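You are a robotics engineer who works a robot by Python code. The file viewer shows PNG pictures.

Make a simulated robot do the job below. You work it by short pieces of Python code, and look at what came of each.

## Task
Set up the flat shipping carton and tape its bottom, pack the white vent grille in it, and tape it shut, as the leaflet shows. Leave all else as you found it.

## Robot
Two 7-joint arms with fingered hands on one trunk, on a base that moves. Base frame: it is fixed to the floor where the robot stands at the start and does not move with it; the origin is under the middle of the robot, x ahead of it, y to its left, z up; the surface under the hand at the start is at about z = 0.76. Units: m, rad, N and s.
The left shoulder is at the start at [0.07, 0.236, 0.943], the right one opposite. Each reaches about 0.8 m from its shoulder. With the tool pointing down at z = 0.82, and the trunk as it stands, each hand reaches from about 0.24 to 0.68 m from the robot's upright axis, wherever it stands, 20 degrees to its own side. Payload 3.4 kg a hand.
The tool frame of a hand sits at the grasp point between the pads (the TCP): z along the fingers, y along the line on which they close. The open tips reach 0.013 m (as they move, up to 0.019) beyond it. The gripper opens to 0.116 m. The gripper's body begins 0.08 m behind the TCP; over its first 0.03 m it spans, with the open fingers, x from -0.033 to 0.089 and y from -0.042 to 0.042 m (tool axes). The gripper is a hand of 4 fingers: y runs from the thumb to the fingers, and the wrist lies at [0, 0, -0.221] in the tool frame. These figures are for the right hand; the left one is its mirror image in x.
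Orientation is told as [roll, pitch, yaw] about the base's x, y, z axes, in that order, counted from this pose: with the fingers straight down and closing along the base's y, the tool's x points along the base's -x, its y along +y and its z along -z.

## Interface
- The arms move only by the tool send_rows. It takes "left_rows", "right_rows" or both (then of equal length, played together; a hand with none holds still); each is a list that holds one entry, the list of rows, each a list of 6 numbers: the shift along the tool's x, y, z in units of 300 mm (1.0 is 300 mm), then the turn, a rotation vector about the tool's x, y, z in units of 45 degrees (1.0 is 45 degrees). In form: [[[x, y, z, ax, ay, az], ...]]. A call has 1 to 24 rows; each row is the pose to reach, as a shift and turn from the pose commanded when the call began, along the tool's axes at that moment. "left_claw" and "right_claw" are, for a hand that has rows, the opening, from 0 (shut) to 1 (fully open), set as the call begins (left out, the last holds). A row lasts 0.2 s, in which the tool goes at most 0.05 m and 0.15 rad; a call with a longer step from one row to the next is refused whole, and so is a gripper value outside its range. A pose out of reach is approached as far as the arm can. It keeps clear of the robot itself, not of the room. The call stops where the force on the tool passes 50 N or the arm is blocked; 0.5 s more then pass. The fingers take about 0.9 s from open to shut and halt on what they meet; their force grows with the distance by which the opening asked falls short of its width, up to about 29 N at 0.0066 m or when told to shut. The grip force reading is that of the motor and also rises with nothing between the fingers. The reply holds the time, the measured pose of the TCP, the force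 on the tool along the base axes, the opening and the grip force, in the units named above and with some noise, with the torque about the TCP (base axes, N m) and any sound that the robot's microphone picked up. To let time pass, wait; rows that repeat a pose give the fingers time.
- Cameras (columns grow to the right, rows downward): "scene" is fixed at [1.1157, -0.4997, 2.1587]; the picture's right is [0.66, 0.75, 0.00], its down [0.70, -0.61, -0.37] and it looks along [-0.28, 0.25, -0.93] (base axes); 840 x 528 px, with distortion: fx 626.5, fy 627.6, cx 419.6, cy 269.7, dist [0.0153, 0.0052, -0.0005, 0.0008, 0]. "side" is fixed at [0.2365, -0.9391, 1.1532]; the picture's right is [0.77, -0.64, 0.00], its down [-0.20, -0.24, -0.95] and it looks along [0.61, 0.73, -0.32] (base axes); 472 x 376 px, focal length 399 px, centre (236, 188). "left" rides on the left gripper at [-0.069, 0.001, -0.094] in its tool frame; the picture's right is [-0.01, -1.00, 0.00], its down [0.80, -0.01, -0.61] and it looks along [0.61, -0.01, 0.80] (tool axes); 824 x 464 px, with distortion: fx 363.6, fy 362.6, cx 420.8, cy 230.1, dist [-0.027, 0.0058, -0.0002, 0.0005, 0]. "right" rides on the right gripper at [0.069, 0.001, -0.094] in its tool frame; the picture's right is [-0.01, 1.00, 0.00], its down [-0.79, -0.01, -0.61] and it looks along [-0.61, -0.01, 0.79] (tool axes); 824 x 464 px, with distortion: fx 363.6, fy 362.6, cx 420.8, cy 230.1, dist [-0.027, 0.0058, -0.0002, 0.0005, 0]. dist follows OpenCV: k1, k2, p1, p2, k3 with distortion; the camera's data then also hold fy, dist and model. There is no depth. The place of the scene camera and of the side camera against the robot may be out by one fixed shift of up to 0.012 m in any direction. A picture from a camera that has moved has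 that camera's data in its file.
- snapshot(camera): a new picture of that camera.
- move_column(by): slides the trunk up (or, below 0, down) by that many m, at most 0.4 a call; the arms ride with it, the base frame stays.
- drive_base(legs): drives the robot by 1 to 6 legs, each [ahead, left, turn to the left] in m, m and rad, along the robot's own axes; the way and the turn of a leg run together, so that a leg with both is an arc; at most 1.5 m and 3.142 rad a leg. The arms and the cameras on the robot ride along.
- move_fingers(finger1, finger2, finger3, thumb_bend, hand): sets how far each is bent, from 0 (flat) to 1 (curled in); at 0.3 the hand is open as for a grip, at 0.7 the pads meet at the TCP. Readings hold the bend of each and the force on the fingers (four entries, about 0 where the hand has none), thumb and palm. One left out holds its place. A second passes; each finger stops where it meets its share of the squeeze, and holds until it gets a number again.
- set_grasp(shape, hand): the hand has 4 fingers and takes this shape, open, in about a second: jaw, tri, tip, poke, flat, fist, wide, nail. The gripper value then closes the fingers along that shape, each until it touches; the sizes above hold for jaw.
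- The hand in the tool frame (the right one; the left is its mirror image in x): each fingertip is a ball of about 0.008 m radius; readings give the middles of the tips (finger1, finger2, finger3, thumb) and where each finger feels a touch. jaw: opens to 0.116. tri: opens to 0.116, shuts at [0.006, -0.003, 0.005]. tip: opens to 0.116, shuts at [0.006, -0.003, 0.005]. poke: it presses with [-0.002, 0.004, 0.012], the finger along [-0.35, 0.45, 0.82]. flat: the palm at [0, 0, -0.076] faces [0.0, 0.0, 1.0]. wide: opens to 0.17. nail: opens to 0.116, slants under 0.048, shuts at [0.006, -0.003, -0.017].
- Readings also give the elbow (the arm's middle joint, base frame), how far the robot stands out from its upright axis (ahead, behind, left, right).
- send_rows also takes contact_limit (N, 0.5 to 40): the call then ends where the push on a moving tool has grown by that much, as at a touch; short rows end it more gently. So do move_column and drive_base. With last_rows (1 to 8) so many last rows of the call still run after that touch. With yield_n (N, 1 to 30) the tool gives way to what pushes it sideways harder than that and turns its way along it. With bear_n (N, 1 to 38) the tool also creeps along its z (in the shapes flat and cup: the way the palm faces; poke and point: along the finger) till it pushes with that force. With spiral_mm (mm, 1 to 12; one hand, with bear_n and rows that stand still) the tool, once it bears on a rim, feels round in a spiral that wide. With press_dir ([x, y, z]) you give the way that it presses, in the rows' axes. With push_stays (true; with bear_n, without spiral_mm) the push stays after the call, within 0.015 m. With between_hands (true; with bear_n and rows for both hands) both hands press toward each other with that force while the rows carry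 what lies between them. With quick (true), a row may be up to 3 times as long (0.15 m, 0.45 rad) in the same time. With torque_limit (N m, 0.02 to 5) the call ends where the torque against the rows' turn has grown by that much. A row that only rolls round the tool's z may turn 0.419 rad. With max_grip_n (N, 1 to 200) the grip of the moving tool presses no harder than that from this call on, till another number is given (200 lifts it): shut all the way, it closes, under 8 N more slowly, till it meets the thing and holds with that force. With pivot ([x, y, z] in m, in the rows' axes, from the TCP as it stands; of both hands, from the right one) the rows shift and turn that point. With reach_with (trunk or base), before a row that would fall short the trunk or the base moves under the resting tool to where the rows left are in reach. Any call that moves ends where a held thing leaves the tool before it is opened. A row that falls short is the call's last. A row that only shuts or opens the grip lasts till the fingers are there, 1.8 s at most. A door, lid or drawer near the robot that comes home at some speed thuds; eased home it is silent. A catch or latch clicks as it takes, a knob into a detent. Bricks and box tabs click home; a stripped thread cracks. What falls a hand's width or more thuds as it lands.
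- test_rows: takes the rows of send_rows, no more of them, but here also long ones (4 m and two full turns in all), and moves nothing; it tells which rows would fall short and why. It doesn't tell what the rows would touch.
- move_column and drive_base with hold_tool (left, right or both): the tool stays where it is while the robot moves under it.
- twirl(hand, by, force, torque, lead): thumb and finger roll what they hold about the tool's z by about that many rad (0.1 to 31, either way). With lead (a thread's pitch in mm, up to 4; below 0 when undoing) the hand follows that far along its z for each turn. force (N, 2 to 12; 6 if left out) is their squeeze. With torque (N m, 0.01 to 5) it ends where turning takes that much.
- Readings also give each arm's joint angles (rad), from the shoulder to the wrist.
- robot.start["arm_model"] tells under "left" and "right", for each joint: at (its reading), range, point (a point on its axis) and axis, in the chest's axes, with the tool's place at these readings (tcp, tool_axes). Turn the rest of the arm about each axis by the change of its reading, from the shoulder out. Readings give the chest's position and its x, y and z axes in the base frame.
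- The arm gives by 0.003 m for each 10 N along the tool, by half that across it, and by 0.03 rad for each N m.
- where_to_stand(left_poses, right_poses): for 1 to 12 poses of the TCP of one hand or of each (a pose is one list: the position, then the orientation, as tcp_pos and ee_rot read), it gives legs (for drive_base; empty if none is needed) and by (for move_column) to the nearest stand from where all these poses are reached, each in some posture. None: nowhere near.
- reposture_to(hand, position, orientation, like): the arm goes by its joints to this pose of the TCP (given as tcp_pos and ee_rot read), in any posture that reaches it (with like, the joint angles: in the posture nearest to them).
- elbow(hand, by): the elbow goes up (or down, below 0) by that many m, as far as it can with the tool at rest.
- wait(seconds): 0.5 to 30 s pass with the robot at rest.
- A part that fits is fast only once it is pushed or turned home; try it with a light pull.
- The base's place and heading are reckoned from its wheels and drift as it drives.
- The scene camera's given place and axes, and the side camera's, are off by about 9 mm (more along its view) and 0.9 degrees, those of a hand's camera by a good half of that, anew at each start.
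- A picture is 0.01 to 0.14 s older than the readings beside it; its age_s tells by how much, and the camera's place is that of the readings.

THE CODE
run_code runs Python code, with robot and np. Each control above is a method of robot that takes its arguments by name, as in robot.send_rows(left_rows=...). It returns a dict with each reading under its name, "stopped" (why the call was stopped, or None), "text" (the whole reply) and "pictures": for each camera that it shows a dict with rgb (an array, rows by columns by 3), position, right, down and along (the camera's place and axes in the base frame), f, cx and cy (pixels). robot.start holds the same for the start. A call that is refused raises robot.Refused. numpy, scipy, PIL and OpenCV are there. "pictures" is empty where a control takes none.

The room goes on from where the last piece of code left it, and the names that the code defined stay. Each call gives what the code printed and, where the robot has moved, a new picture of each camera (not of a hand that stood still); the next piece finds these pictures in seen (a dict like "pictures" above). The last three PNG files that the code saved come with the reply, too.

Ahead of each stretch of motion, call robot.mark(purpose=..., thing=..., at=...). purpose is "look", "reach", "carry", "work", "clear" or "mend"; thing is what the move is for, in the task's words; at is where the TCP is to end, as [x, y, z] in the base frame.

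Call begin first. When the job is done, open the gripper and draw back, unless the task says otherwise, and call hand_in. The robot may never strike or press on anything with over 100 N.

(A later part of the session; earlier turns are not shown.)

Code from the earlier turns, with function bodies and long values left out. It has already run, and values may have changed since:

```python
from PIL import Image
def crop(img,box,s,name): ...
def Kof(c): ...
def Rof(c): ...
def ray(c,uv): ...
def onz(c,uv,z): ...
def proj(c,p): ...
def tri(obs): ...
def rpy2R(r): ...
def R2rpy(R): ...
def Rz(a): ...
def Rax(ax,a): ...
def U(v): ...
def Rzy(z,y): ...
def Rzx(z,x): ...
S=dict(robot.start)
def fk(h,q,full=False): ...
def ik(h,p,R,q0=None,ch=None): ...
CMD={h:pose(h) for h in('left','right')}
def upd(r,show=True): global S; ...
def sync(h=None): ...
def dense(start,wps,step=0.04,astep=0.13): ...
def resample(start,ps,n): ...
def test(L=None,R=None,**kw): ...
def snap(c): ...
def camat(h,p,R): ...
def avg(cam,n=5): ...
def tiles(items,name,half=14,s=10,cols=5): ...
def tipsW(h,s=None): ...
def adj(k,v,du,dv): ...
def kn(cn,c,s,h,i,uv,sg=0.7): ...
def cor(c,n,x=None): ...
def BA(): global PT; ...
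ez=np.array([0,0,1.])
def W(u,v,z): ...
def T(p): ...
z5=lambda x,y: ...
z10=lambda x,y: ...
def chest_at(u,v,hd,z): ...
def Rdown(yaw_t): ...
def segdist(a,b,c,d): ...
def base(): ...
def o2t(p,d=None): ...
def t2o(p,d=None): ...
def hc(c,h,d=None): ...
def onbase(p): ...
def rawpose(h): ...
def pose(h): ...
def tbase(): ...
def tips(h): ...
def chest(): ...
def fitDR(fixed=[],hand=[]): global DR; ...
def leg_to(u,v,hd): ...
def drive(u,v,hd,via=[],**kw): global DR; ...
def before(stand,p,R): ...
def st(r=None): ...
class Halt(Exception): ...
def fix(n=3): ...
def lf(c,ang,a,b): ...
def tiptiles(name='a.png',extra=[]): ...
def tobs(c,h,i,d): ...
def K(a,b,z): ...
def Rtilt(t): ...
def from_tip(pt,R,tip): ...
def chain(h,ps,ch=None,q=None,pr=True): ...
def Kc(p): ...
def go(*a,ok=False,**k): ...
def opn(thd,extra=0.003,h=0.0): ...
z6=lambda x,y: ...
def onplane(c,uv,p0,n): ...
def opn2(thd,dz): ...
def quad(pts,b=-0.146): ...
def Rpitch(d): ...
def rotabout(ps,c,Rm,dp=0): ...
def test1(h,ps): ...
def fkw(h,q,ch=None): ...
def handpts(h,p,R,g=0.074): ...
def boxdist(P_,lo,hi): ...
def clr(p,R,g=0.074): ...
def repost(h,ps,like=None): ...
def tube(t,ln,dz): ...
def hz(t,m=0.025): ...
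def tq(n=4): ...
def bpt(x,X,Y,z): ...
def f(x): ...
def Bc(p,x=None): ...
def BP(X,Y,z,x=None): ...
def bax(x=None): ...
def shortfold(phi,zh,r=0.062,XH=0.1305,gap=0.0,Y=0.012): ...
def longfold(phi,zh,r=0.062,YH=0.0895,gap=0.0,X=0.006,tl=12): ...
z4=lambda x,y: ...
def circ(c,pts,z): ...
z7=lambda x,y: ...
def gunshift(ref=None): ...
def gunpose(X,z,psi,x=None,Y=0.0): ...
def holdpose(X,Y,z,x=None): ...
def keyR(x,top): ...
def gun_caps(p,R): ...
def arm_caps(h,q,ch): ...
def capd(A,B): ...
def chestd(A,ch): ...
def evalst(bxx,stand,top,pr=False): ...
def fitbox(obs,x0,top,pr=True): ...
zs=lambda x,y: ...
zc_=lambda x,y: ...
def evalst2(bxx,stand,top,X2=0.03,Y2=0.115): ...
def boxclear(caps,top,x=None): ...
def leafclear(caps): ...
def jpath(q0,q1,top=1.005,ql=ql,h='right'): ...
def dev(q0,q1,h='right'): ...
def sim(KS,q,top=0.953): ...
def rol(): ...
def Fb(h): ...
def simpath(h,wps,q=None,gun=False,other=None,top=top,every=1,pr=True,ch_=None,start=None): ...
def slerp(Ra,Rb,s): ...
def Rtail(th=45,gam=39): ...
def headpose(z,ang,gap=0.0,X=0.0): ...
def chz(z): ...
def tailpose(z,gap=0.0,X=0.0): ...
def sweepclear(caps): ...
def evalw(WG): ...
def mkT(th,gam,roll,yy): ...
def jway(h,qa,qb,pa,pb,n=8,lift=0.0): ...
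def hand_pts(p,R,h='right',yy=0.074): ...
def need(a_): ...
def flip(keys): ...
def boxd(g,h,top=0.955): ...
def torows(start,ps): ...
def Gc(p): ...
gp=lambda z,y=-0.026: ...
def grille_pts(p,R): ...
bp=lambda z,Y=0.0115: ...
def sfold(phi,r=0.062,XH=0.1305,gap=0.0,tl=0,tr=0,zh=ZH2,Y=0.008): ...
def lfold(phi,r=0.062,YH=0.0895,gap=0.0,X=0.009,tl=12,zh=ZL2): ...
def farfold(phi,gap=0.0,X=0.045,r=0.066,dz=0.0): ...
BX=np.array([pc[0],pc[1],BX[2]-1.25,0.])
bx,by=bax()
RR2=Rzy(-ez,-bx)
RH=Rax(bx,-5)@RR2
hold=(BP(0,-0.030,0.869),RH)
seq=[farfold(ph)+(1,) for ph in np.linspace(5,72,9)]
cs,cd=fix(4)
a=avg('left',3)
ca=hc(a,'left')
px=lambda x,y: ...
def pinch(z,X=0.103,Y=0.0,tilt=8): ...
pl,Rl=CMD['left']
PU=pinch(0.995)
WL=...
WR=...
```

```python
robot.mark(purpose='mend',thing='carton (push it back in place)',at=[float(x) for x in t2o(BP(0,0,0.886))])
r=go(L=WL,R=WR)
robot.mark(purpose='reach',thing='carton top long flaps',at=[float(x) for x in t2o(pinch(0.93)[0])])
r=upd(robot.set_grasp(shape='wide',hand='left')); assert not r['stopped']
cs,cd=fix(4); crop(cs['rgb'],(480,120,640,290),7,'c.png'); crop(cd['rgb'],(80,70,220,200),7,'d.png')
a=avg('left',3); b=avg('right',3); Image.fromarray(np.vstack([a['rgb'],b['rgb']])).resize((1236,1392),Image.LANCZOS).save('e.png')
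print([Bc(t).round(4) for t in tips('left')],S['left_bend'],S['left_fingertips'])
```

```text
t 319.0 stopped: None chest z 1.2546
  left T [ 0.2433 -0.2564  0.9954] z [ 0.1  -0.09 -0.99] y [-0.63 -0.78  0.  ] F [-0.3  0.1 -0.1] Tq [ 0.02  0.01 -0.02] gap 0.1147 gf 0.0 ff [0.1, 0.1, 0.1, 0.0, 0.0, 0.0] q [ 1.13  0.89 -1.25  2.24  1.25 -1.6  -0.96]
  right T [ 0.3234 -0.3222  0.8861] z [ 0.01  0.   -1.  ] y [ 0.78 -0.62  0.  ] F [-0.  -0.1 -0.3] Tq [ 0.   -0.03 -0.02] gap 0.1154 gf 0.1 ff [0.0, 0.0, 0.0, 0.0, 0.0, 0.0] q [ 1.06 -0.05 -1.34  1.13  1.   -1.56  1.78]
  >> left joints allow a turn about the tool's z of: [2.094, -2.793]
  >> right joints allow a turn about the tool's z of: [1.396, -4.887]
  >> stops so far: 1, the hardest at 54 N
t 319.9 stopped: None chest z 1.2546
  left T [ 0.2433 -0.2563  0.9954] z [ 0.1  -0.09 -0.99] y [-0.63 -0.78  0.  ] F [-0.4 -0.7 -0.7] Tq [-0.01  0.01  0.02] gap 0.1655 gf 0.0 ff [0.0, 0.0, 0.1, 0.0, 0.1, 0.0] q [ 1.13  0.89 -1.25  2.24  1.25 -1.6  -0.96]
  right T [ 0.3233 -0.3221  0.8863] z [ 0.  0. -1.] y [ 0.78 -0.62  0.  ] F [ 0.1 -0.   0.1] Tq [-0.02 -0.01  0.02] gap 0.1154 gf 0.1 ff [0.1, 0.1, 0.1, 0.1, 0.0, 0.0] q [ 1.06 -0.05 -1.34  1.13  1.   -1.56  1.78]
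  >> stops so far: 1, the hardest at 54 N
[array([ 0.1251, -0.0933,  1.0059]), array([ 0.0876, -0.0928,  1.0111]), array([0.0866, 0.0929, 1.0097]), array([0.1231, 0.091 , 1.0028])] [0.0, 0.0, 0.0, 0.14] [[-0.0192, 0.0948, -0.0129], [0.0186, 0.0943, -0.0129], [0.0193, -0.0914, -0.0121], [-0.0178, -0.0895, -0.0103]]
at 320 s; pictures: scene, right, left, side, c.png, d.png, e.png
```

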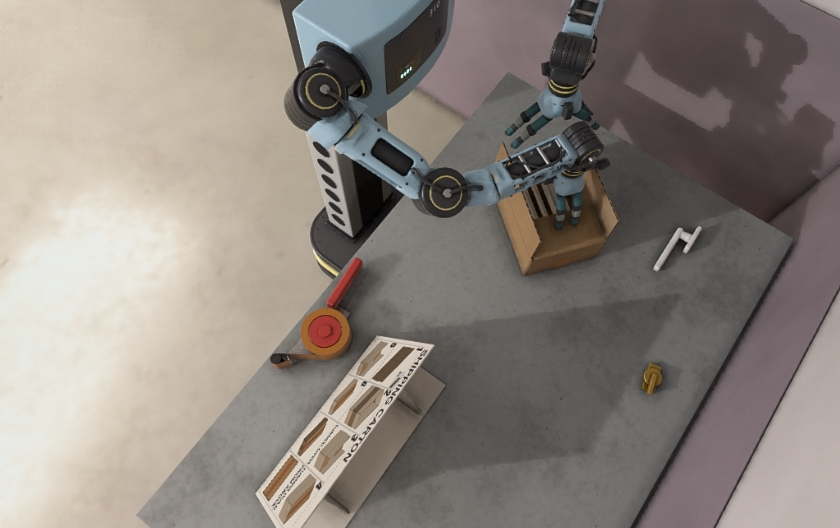

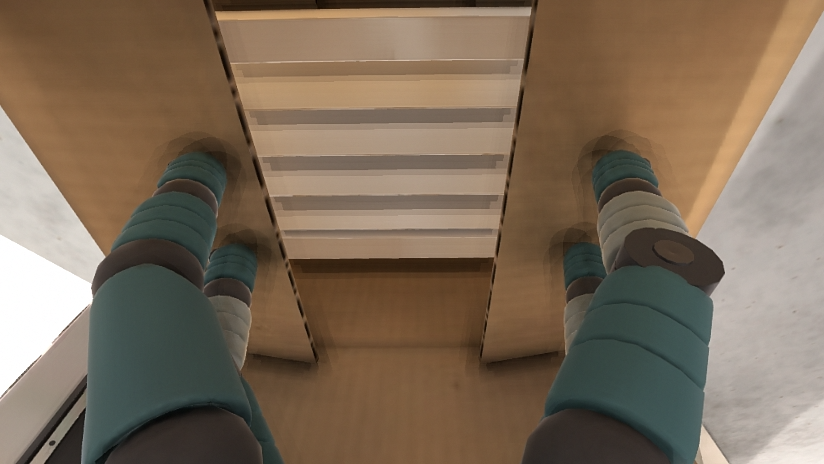

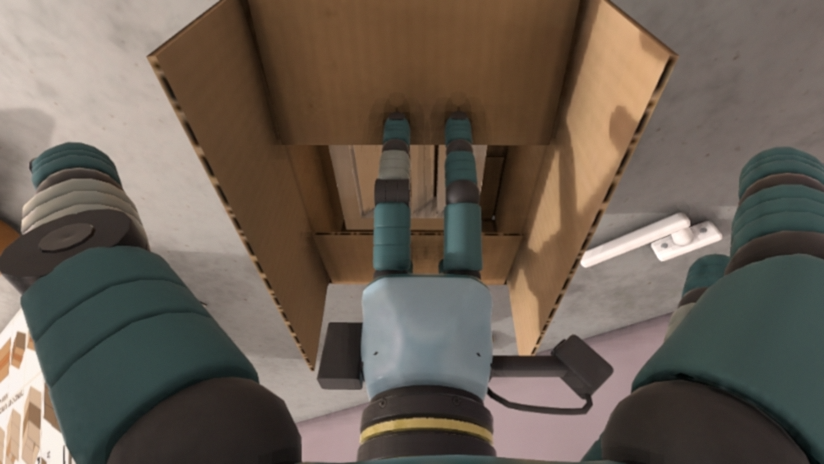

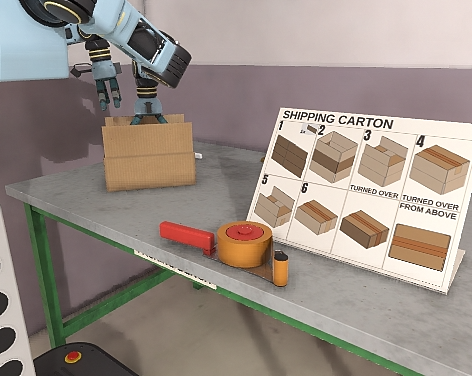

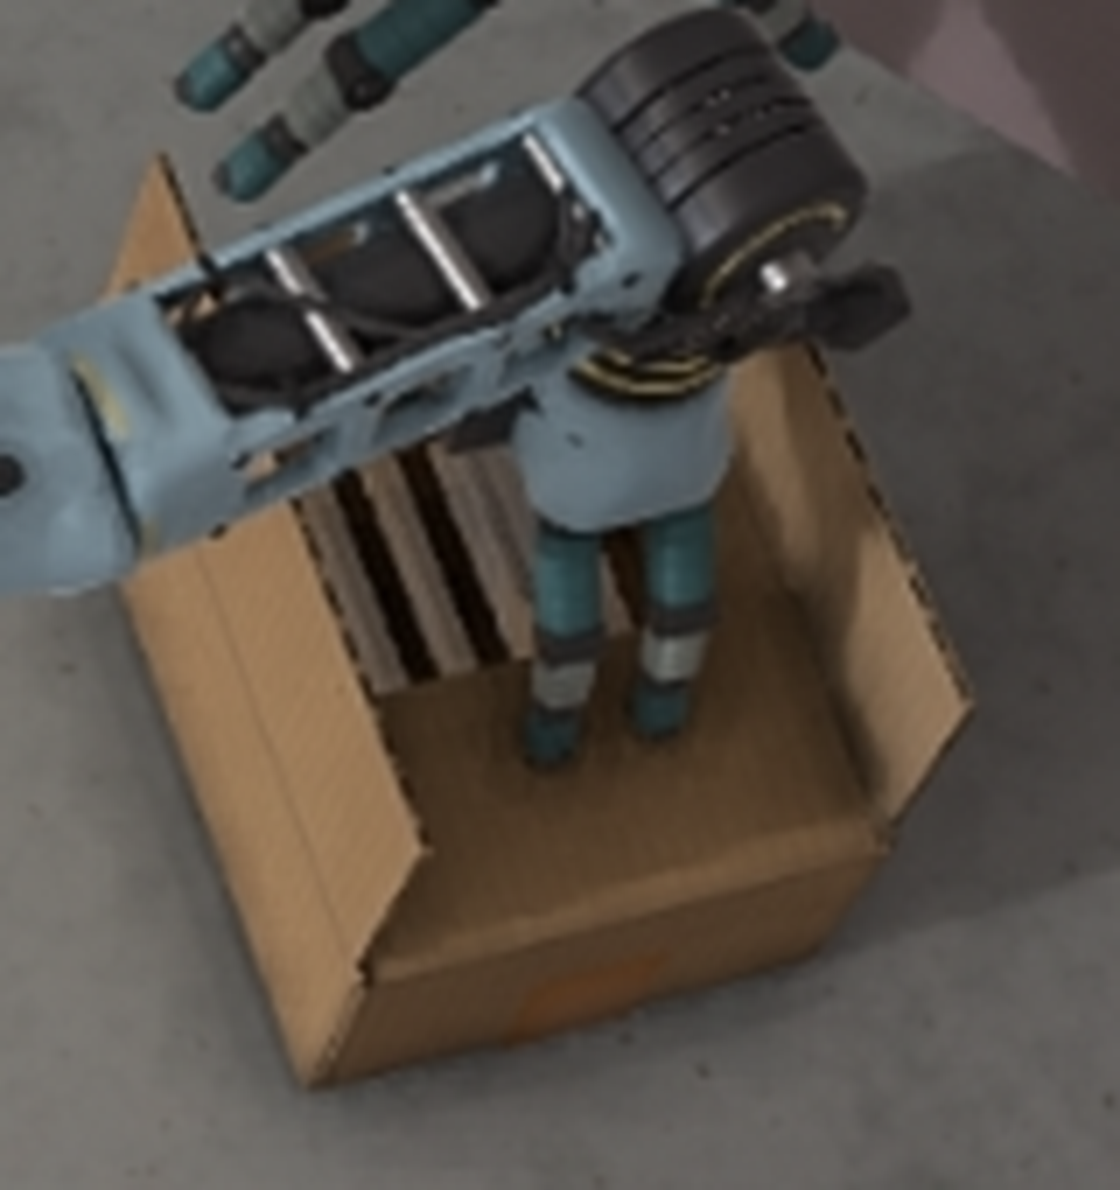

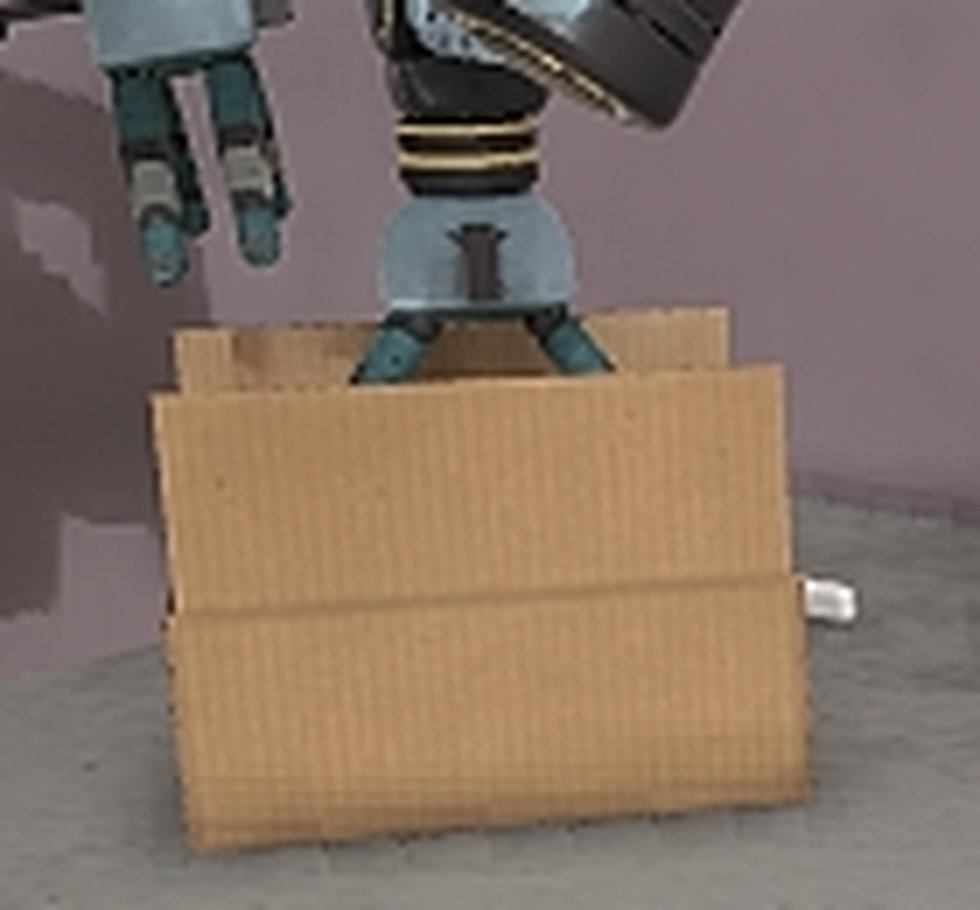

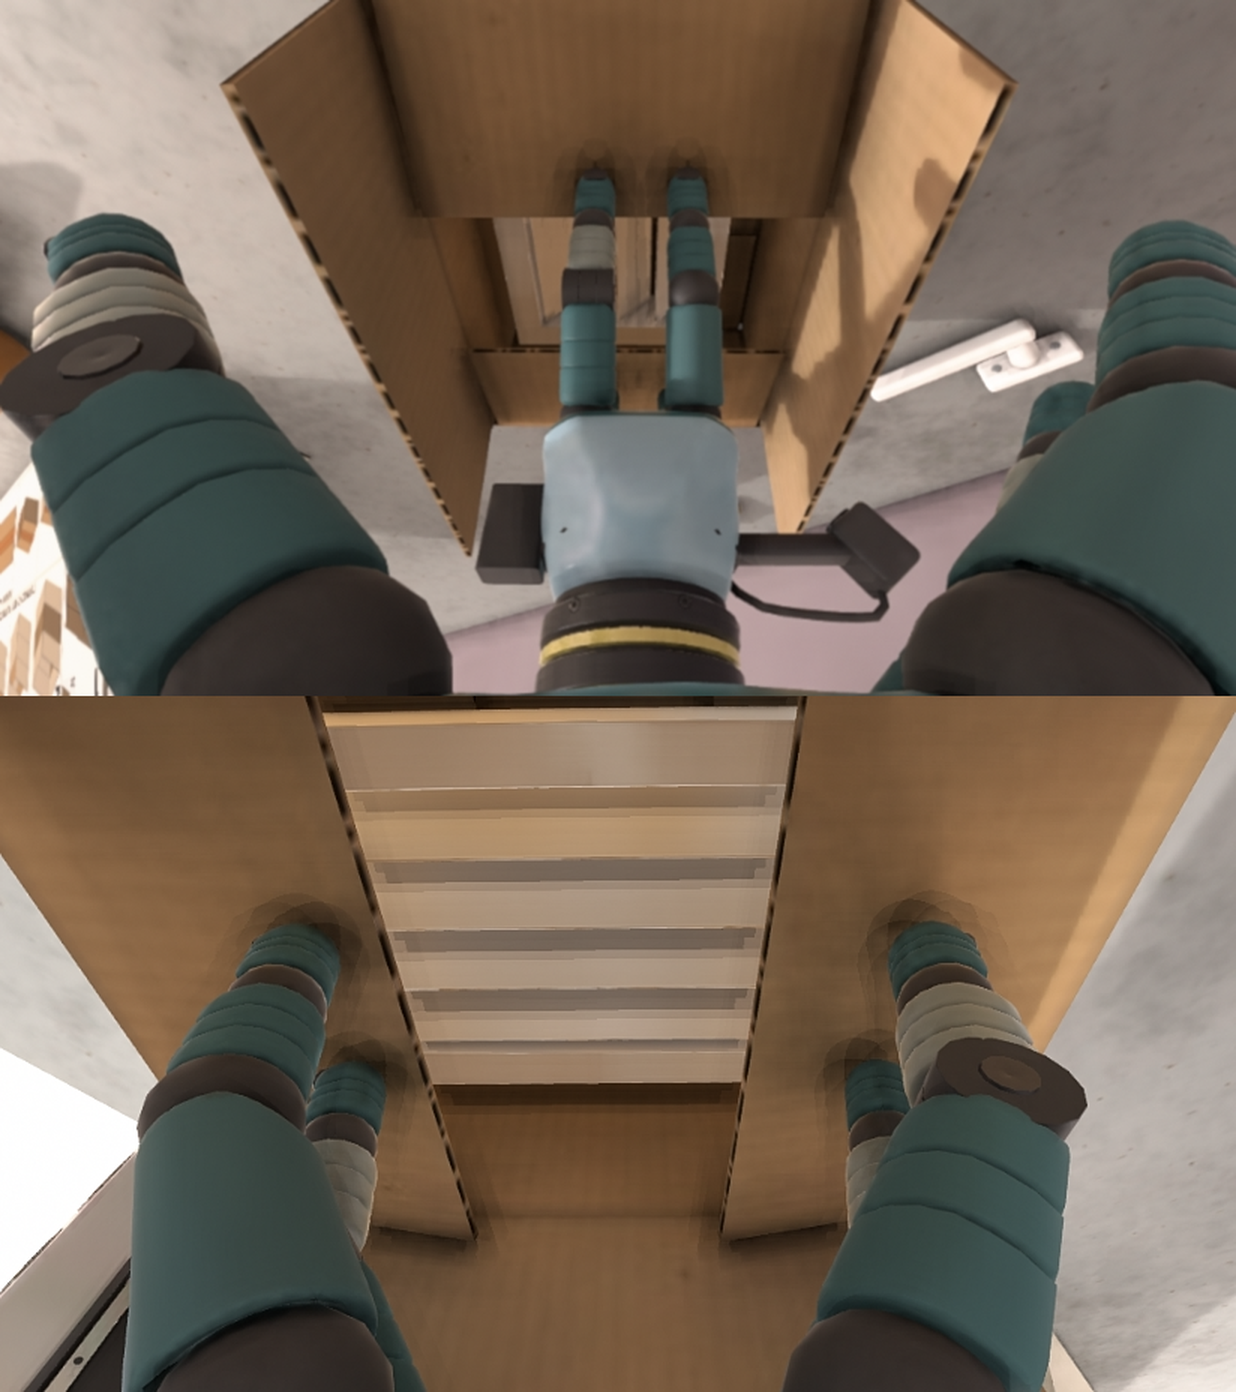

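```python
ca=hc(a,'left')
for nm,uv in[('nl',(151,56)),('fl',(674,55)),('nr',(314,371)),('fr',(531,355))]: print(nm,Bc(onz(ca,uv,0.9525)).round(4))
px=lambda x,y:(480+x/7,120+y/7)
for nm,uv,z in[('bot nr',(312,1088),0.762),('bot fr',(815,955),0.762),('hinge nr',(362,968),0.862),('hinge fr',(893,842),0.862),('top fr',(970,705),0.952),('top nr',(425,848),0.952),('top nl',(162,150),0.952)]: print(nm,Bc(onz(cs,px(*uv),z)).round(4))
for uv in[(275,145),(555,145)]: print('short tip',Bc(onplane(ca,uv,BP(0.045,0,0),bx)).round(4))
```

```text
nl [ 0.1352 -0.0989  0.9525]
fl [0.1375 0.0798 0.9525]
nr [-0.1182 -0.0932  0.9525]
fr [-0.0847  0.0811  0.9525]
bot nr [-0.1232 -0.0932  0.762 ]
bot fr [-0.1207  0.0908  0.762 ]
hinge nr [-0.1197 -0.0928  0.862 ]
hinge fr [-0.1215  0.0881  0.862 ]
top fr [-0.1152  0.0876  0.952 ]
top nr [-0.1182 -0.0892  0.952 ]
top nl [ 0.1353 -0.0919  0.952 ]
short tip [ 0.045  -0.1059  0.8652]
short tip [0.045  0.0874 0.8612]
at 320 s; pictures: none, as the robot has not moved
```

```python
pc=T(BP(0.009,-0.0045,0)); BX=np.array([pc[0],pc[1],BX[2]+0.7,0.]); bx,by=bax(); RL=Rzy(-ez,-bx); RR2=Rzy(-ez,-bx); print(BX)
def hook(zfar,znear,Y,X=0.098):
    p,R=pinch(0.9,X,Y); a_=np.degrees(np.arcsin((zfar-znear)/0.185))
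    R2=Rax(bx,a_)@R
    if ((R2@[0,-0.0925,0])[2]-(R2@[0,0.0925,0])[2])*(zfar-znear)<0: R2=Rax(bx,-a_)@R
    return BP(X,Y,(zfar+znear)/2)-R2@[0,0,-0.012],R2
for g in(hook(0.948,0.972,0.009),): print([Bc(g[0]+g[1]@np.array(t)).round(4) for t in S['left_fingertips']])
hold=(BP(0,0,0.8735),RR2)
WL=[hook(0.972,0.992,0.011)+(2,),hook(0.948,0.972,0.011)+(2,),hook(0.948,0.971,-0.007)+(2,),hook(0.948,0.947,-0.008)+(2,),hook(0.947,0.947,0)+(2,)]
WR=[hold+(2,),hold+(8,)]
t=test(L=WL,R=WR); assert 'every row' in t['text']
robot.mark(purpose='reach',thing='carton top long flaps',at=[float(x) for x in t2o(WL[-1][0])])
r=go(L=WL,R=WR,contact_limit=10); print(Fb('left'),Fb('right')); print([Bc(t).round(4) for t in tips('left')])
cs,cd=fix(3); crop(cs['rgb'],(480,100,640,290),6,'c.png'); crop(cd['rgb'],(80,70,220,200),7,'d.png')
```

```text
[ 0.3138 -0.3206 51.9638  0.    ]
[array([ 0.1171, -0.0852,  0.9705]), array([ 0.0797, -0.0841,  0.9757]), array([0.0789, 0.1   , 0.9509]), array([0.1154, 0.0972, 0.9443])]
every row is in reach
left fingertips at the last pose, as now bent (base frame): [[0.66, 0.151, 0.946], [0.695, 0.136, 0.951], [0.771, 0.306, 0.95], [0.737, 0.319, 0.943]]
right fingertips at the last pose, as now bent (base frame): [[0.876, 0.178, 0.87], [0.86, 0.144, 0.87], [0.739, 0.197, 0.87], [0.754, 0.231, 0.869]]
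t 324.1 stopped: None chest z 1.2541
  left T [ 0.2374 -0.2605  0.9375] z [ 0.1  -0.09 -0.99] y [-0.62 -0.78  0.  ] F [-0.3 -1.4  3.3] Tq [0.03 0.08 0.02] gap 0.1685 gf 0.2 ff [2.6, 0.1, 0.0, 0.0, 1.5, 0.0] q [ 1.02  0.88 -1.34  2.2   1.1  -1.49 -0.96]
  right T [ 0.3138 -0.3204  0.8755] z [ 0. -0. -1.] y [ 0.79 -0.61  0.  ] F [ 0.4 -0.1  1.2] Tq [-0.01 -0.01 -0.01] gap 0.1162 gf 0.2 ff [0.3, 0.5, 0.5, 0.0, 0.4, 0.1] q [ 1.03 -0.04 -1.35  1.14  0.98 -1.55  1.79]
  >> left_touch: [[-0.0187, 0.0837, -0.0176], -, -, [-0.0194, -0.0786, -0.0193]]
  >> right_touch: [-, [-0.019, 0.0658, 0.0122], [-0.0194, -0.0659, 0.0118], [0.0186, -0.0662, 0.0125]]
  >> left joints allow a turn about the tool's z of: [2.094, -2.618]
  >> right joints allow a turn about the tool's z of: [1.396, -4.887]
  >> stops so far: 1, the hardest at 54 N
[-0.6 -1.3  3.3] [-0.4  0.2  1.2]
[array([ 0.1179, -0.096 ,  0.9503]), array([ 0.0809, -0.0949,  0.9547]), array([0.0791, 0.0935, 0.9524]), array([0.1162, 0.0935, 0.9474])]
at 324 s; pictures: scene, right, left, side, c.png, d.png
```

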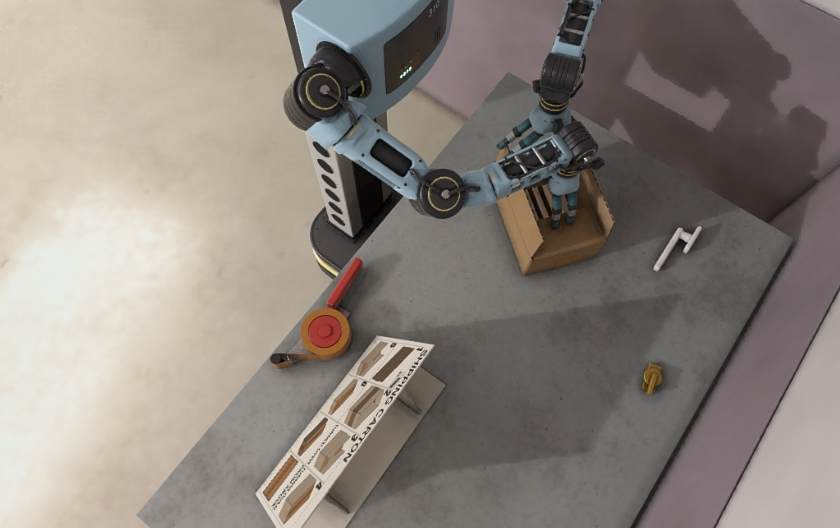

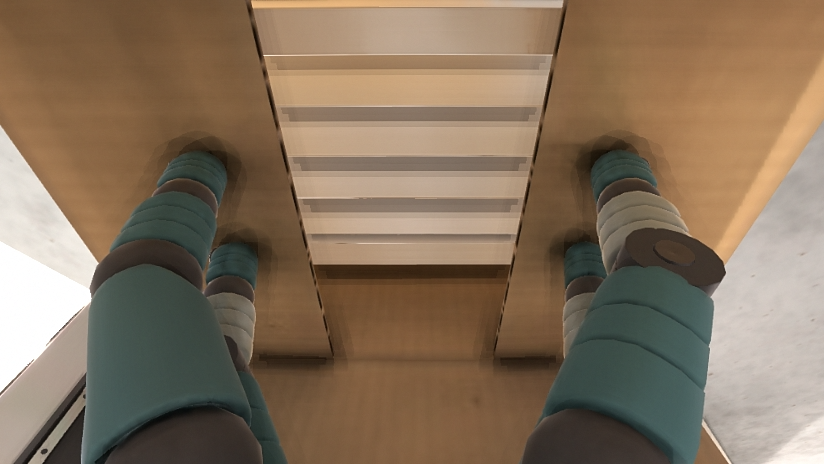

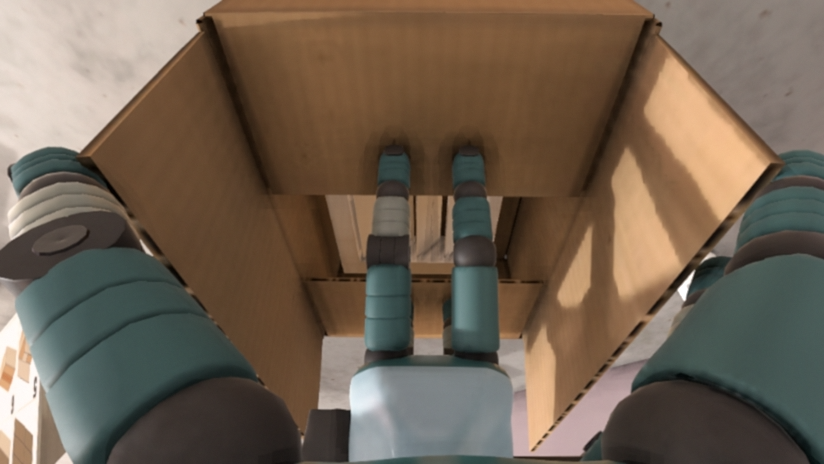

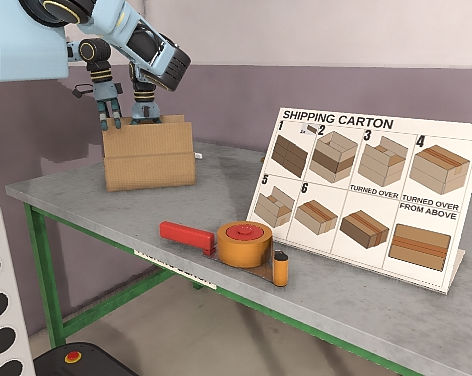

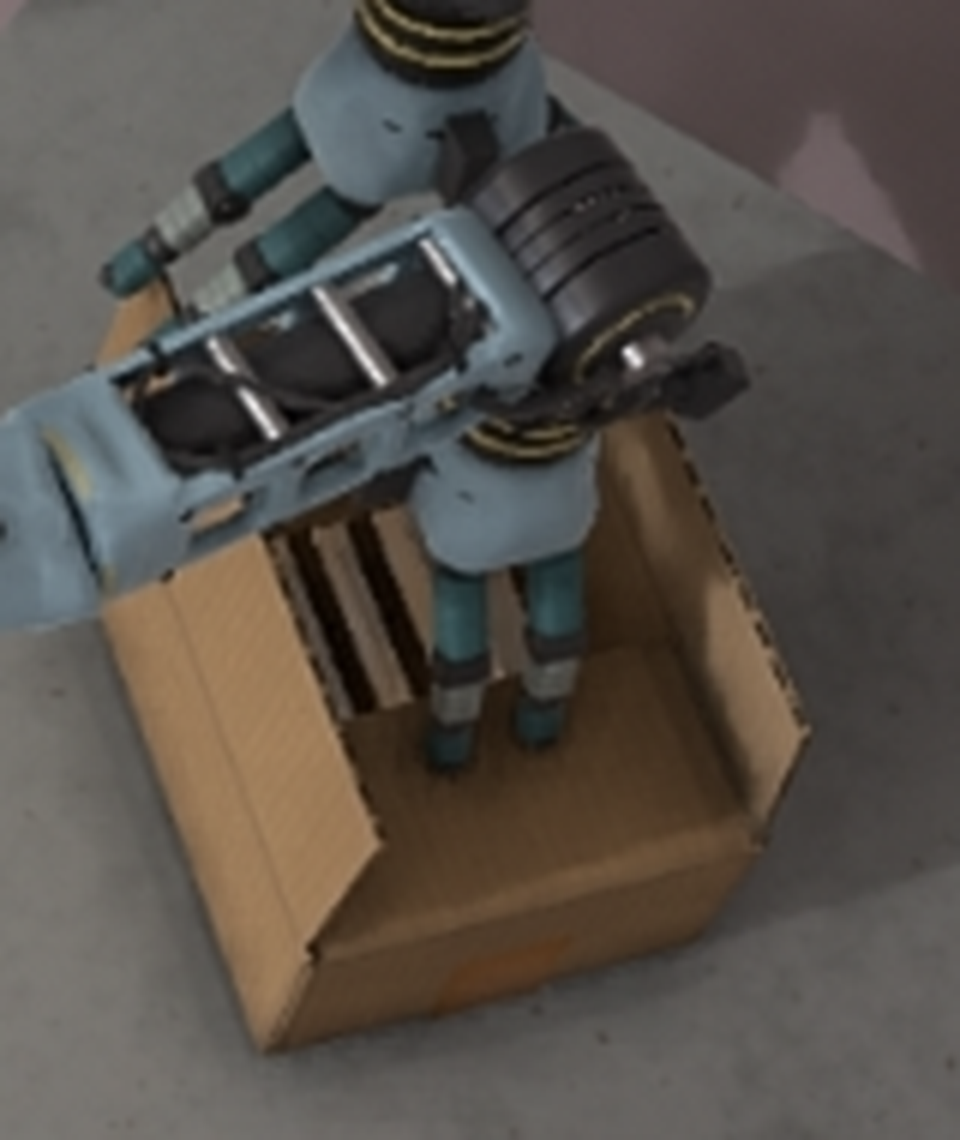

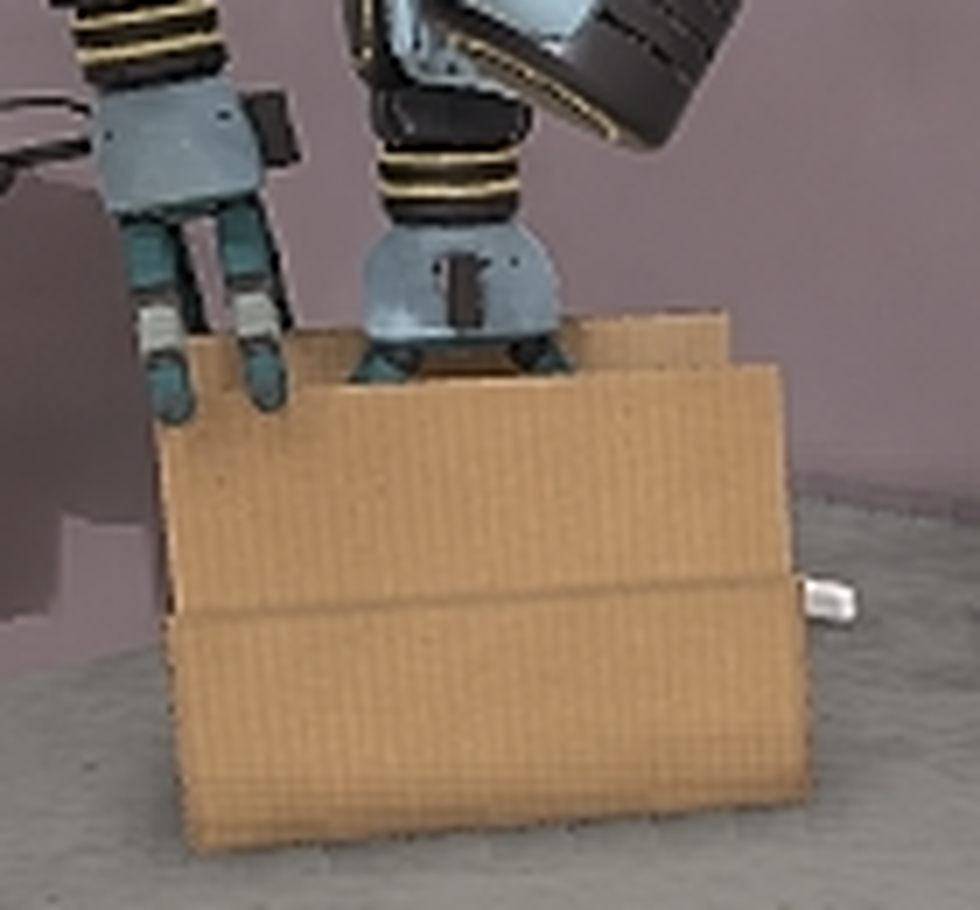

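```python
g=pinch(0.9385,X=0.095,tilt=6)
robot.mark(purpose='work',thing='fold the top long flaps',at=[float(x) for x in t2o(g[0])])
r=go(L=[g+(2,),g+(4,)],lc=0.57,max_grip_n=15,ok=True); print(Fb('left'),Fb('right')); print([Bc(t).round(4) for t in tips('left')])
cs,cd=fix(3); crop(cs['rgb'],(480,100,640,290),6,'c.png'); crop(cd['rgb'],(80,70,220,200),7,'d.png')
```

```text
t 325.8 stopped: None chest z 1.2541
  left T [ 0.237  -0.2615  0.9396] z [ 0.08 -0.07 -0.99] y [-0.62 -0.78  0.01] F [-1.9 -0.6  1.6] Tq [-0.04  0.04  0.01] gap 0.1665 gf 4.8 ff [1.9, 0.6, 1.2, 0.1, 0.1, 0.0] q [ 1.03  0.85 -1.33  2.17  1.13 -1.53 -0.97]
  right T [ 0.3139 -0.3203  0.8753] z [ 0. -0. -1.] y [ 0.79 -0.61  0.  ] F [-1.1  0.2  0.7] Tq [-0.01 -0.03  0.01] gap 0.115 gf 0.0 ff [0.4, 0.0, 0.1, 0.1, 0.6, 0.1] q [ 1.03 -0.04 -1.35  1.14  0.98 -1.55  1.79]
  >> left_mean force: [-1.84, -0.46, 1.55]
  >> left_touch: [[-0.0191, 0.0802, -0.0133], [0.0183, 0.0794, -0.0098], [0.018, -0.0768, -0.0122], -]
  >> right_mean force: [-0.09, 0.18, 1.62]
  >> right_touch: [[0.0191, 0.0657, 0.0123], -, -, [0.0177, -0.0658, 0.0121]]
  >> left joints allow a turn about the tool's z of: [2.094, -2.618]
  >> stops so far: 1, the hardest at 54 N
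[ 1.1 -1.6  1.6] [ 1.  -0.5  0.7]
[array([ 0.1172, -0.0922,  0.9496]), array([ 0.0791, -0.0895,  0.9507]), array([0.0782, 0.086 , 0.949 ]), array([0.1152, 0.0898, 0.9469])]
at 326 s; pictures: scene, side, c.png, d.png
```

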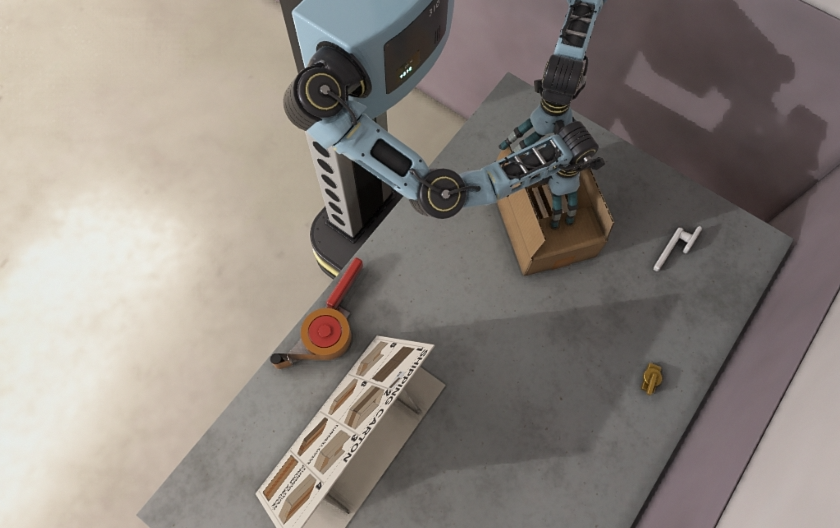

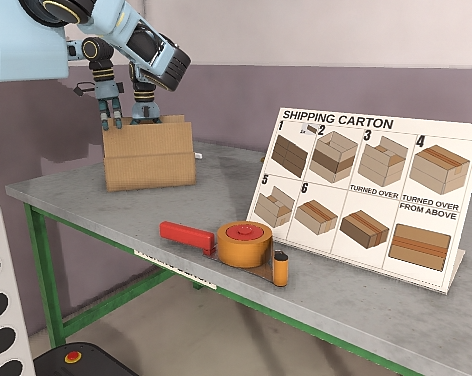

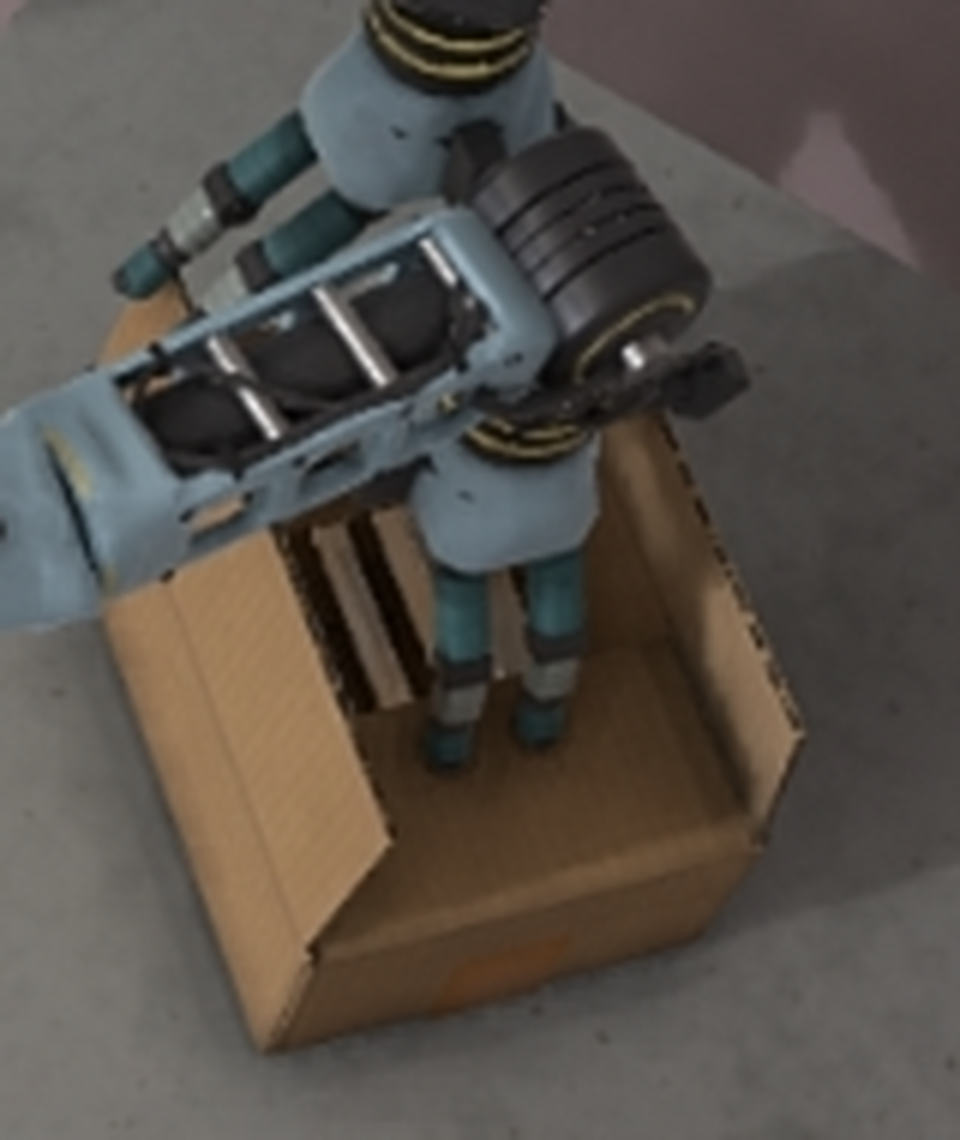

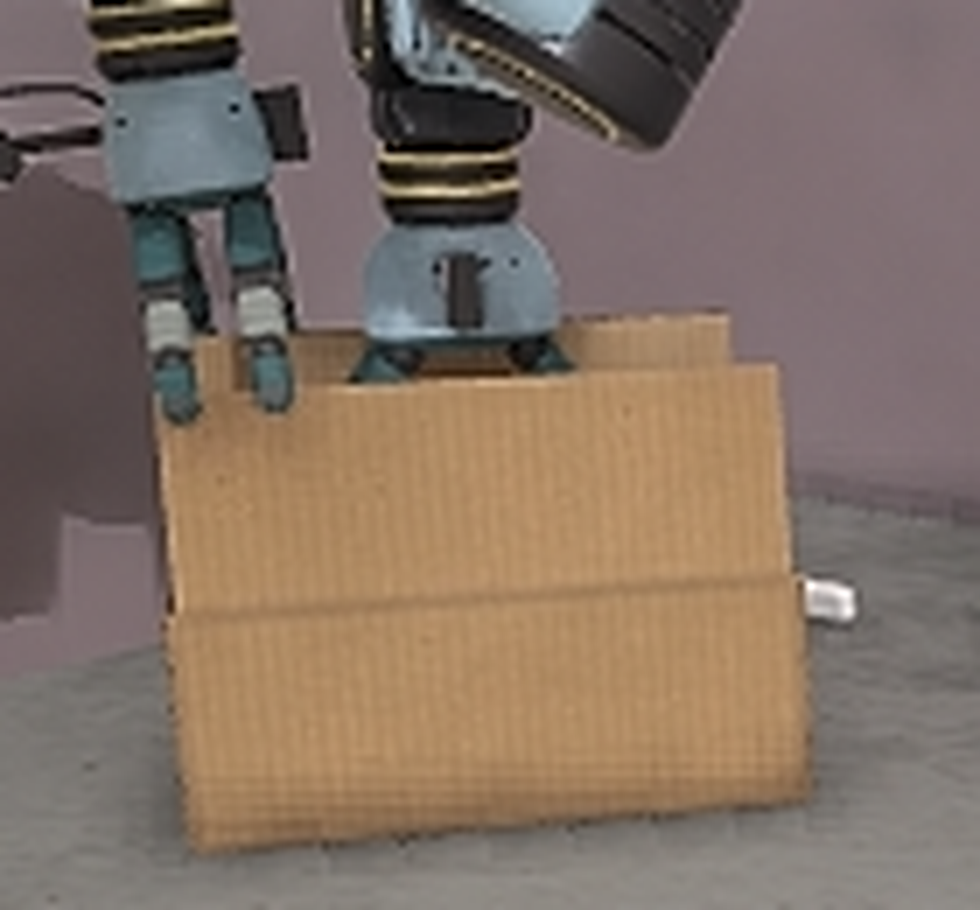

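```python
r=upd(robot.move_fingers(finger1=0.36,finger2=0.36,finger3=0.36,thumb_bend=0.36,hand='left')); print(r['text'][-400:])
print(Fb('left'),Fb('right'),S['left_bend']); print([Bc(t).round(4) for t in tips('left')])
cs,cd=fix(3); crop(cs['rgb'],(480,100,640,290),6,'c.png'); Image.fromarray(snap('left')['rgb']).save('d.png')
```

```text
t 327.4 stopped: None chest z 1.2549
  left T [ 0.2392 -0.2596  0.9423] z [ 0.08 -0.07 -0.99] y [-0.62 -0.79  0.  ] F [-0.4  3.   6.1] Tq [ 0.05  0.05 -0.19] gap 0.1369 gf 4.8 ff [2.4, 1.8, 0.0, 0.1, 5.7, 0.1] q [ 1.03  0.85 -1.33  2.17  1.13 -1.54 -0.97]
  right T [ 0.3139 -0.3201  0.8753] z [ 0. -0. -1.] y [ 0.79 -0.61  0.  ] F [0.8 1.1 1.2] Tq [0.01 0.03 0.04] gap 0.1153 gf 0.1 ff [0.4, 0.1, 0.4, 0.0, 0.6, 0.0] q [ 1.03 -0.04 -1.35  1.14  0.98 -1.55  1.79]
  >> left_mean force: [-1.02, 1.38, 5.69]
  >> left_touch: [[-0.0185, 0.0744, -0.012], [0.0182, 0.0752, -0.0091], -, [-0.0191, -0.0613, 0.0076]]
  >> right_mean force: [-0.05, 0.03, 1.25]
  >> right_touch: [[0.0193, 0.0661, 0.0117], -, [-0.0191, -0.0657, 0.0122], [0.0179, -0.0646, 0.0123]]
  >> stops so far: 1, the hardest at 54 N
nt angles: [1.031, -0.045, -1.351, 1.145, 0.981, -1.548, 1.787]
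right_elbow: [0.7209, -0.1037, 1.1207]
trunk travel left (down, up): [-0.76, 0.18]
robot x, y, heading: [0.3761, 0.0146, 0.238]
stands out: [0.536, 0.263, 0.492, 0.289]
chest position: [0.3789, 0.0153, 1.2549]
chest axes: [[0.9724, 0.2334, -0.002], [-0.2334, 0.9724, -0.0014], [0.0017, 0.0018, 1.0]]
stops so far: 1, the hardest at 54 N
[2.1 2.1 6.1] [0.1 1.4 1.2] [0.08, 0.1, 0.15, 0.3]
[array([ 0.1155, -0.0837,  0.9461]), array([ 0.0785, -0.0823,  0.9489]), array([0.0768, 0.0818, 0.9458]), array([0.1143, 0.0676, 0.9353])]
at 327 s; pictures: scene, left, side, c.png, d.png
```

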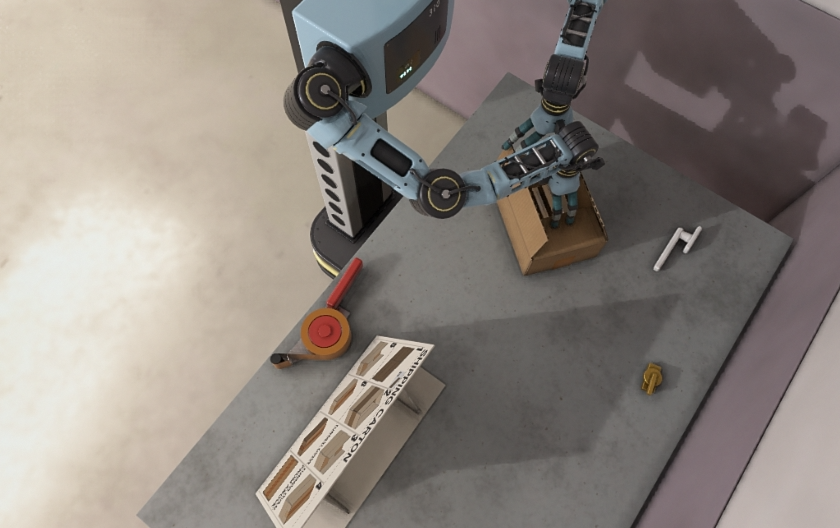

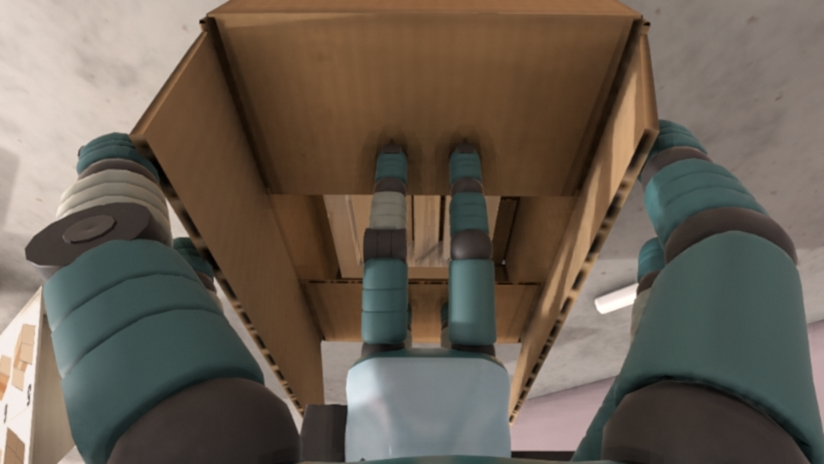

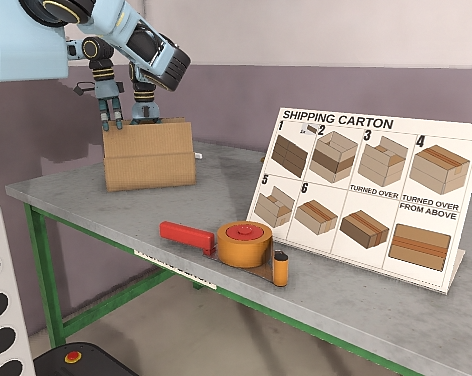

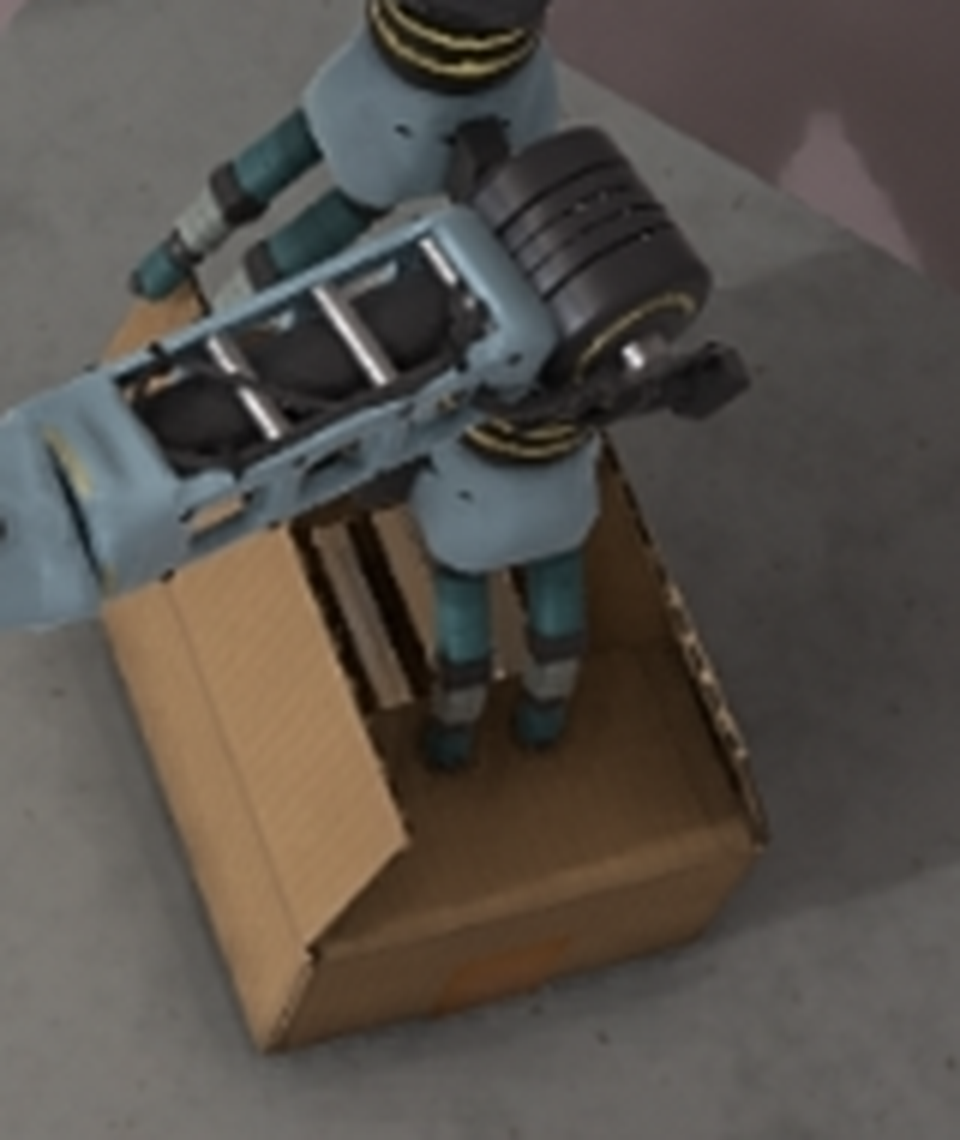

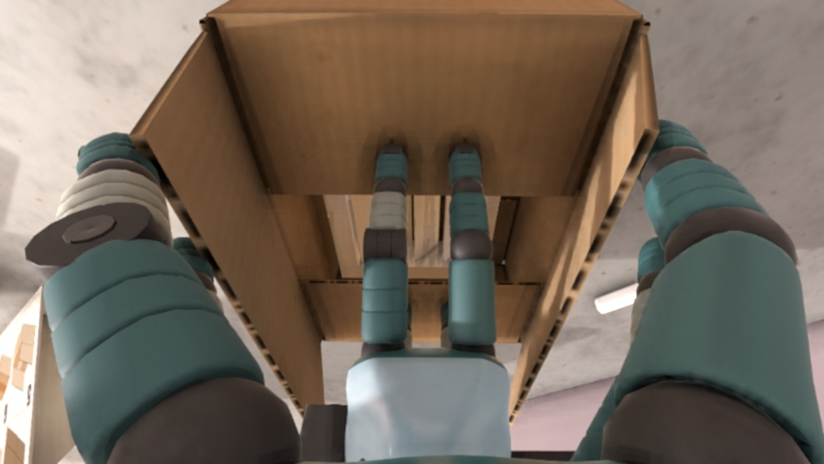

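```python
r=go(L=[CMD['left']+(1,)],max_grip_n=200,show=False,ok=True); print(r['stopped'],S['left_bend'])
r=upd(robot.move_fingers(finger1=0.36,finger2=0.36,finger3=0.36,thumb_bend=0.36,hand='left'))
print(Fb('left'),Fb('right'),S['left_bend']); print([Bc(t).round(4) for t in tips('left')])
cs,cd=fix(3); crop(cs['rgb'],(480,100,640,290),6,'c.png')
```

```text
None [0.08, 0.1, 0.15, 0.31]
t 328.7 stopped: None chest z 1.2548
  left T [ 0.2396 -0.2596  0.9403] z [ 0.07 -0.07 -0.99] y [-0.62 -0.79  0.01] F [1.2 2.9 3. ] Tq [-0.14  0.06 -0.1 ] gap 0.1293 gf 4.2 ff [2.0, 2.1, 1.4, 0.1, 3.6, 0.0] q [ 1.03  0.85 -1.33  2.17  1.13 -1.53 -0.97]
  right T [ 0.314  -0.32    0.8752] z [ 0. -0. -1.] y [ 0.79 -0.61  0.  ] F [ 0.8 -0.1  1. ] Tq [ 0.02 -0.    0.01] gap 0.1149 gf 0.1 ff [0.5, 0.1, 0.1, 0.0, 0.7, 0.0] q [ 1.03 -0.04 -1.35  1.15  0.98 -1.55  1.79]
  >> left_mean force: [-0.5, 2.91, 4.26]
  >> left_touch: [[-0.0191, 0.0688, -0.0108], [0.0182, 0.0691, -0.0075], [0.0175, -0.0574, 0.0079], [-0.0186, -0.0576, 0.004]]
  >> right_mean force: [-0.2, -0.26, 1.48]
  >> right_touch: [[0.0188, 0.0661, 0.0122], -, -, [0.0176, -0.0659, 0.0121]]
  >> stops so far: 1, the hardest at 54 N
[0.8 3.  3. ] [-0.7  0.4  1. ] [0.14, 0.16, 0.32, 0.37]
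[array([ 0.1164, -0.0786,  0.9426]), array([ 0.0775, -0.0766,  0.9455]), array([0.077 , 0.066 , 0.9375]), array([0.1135, 0.0651, 0.9357])]
at 329 s; pictures: scene, left, side, c.png
```

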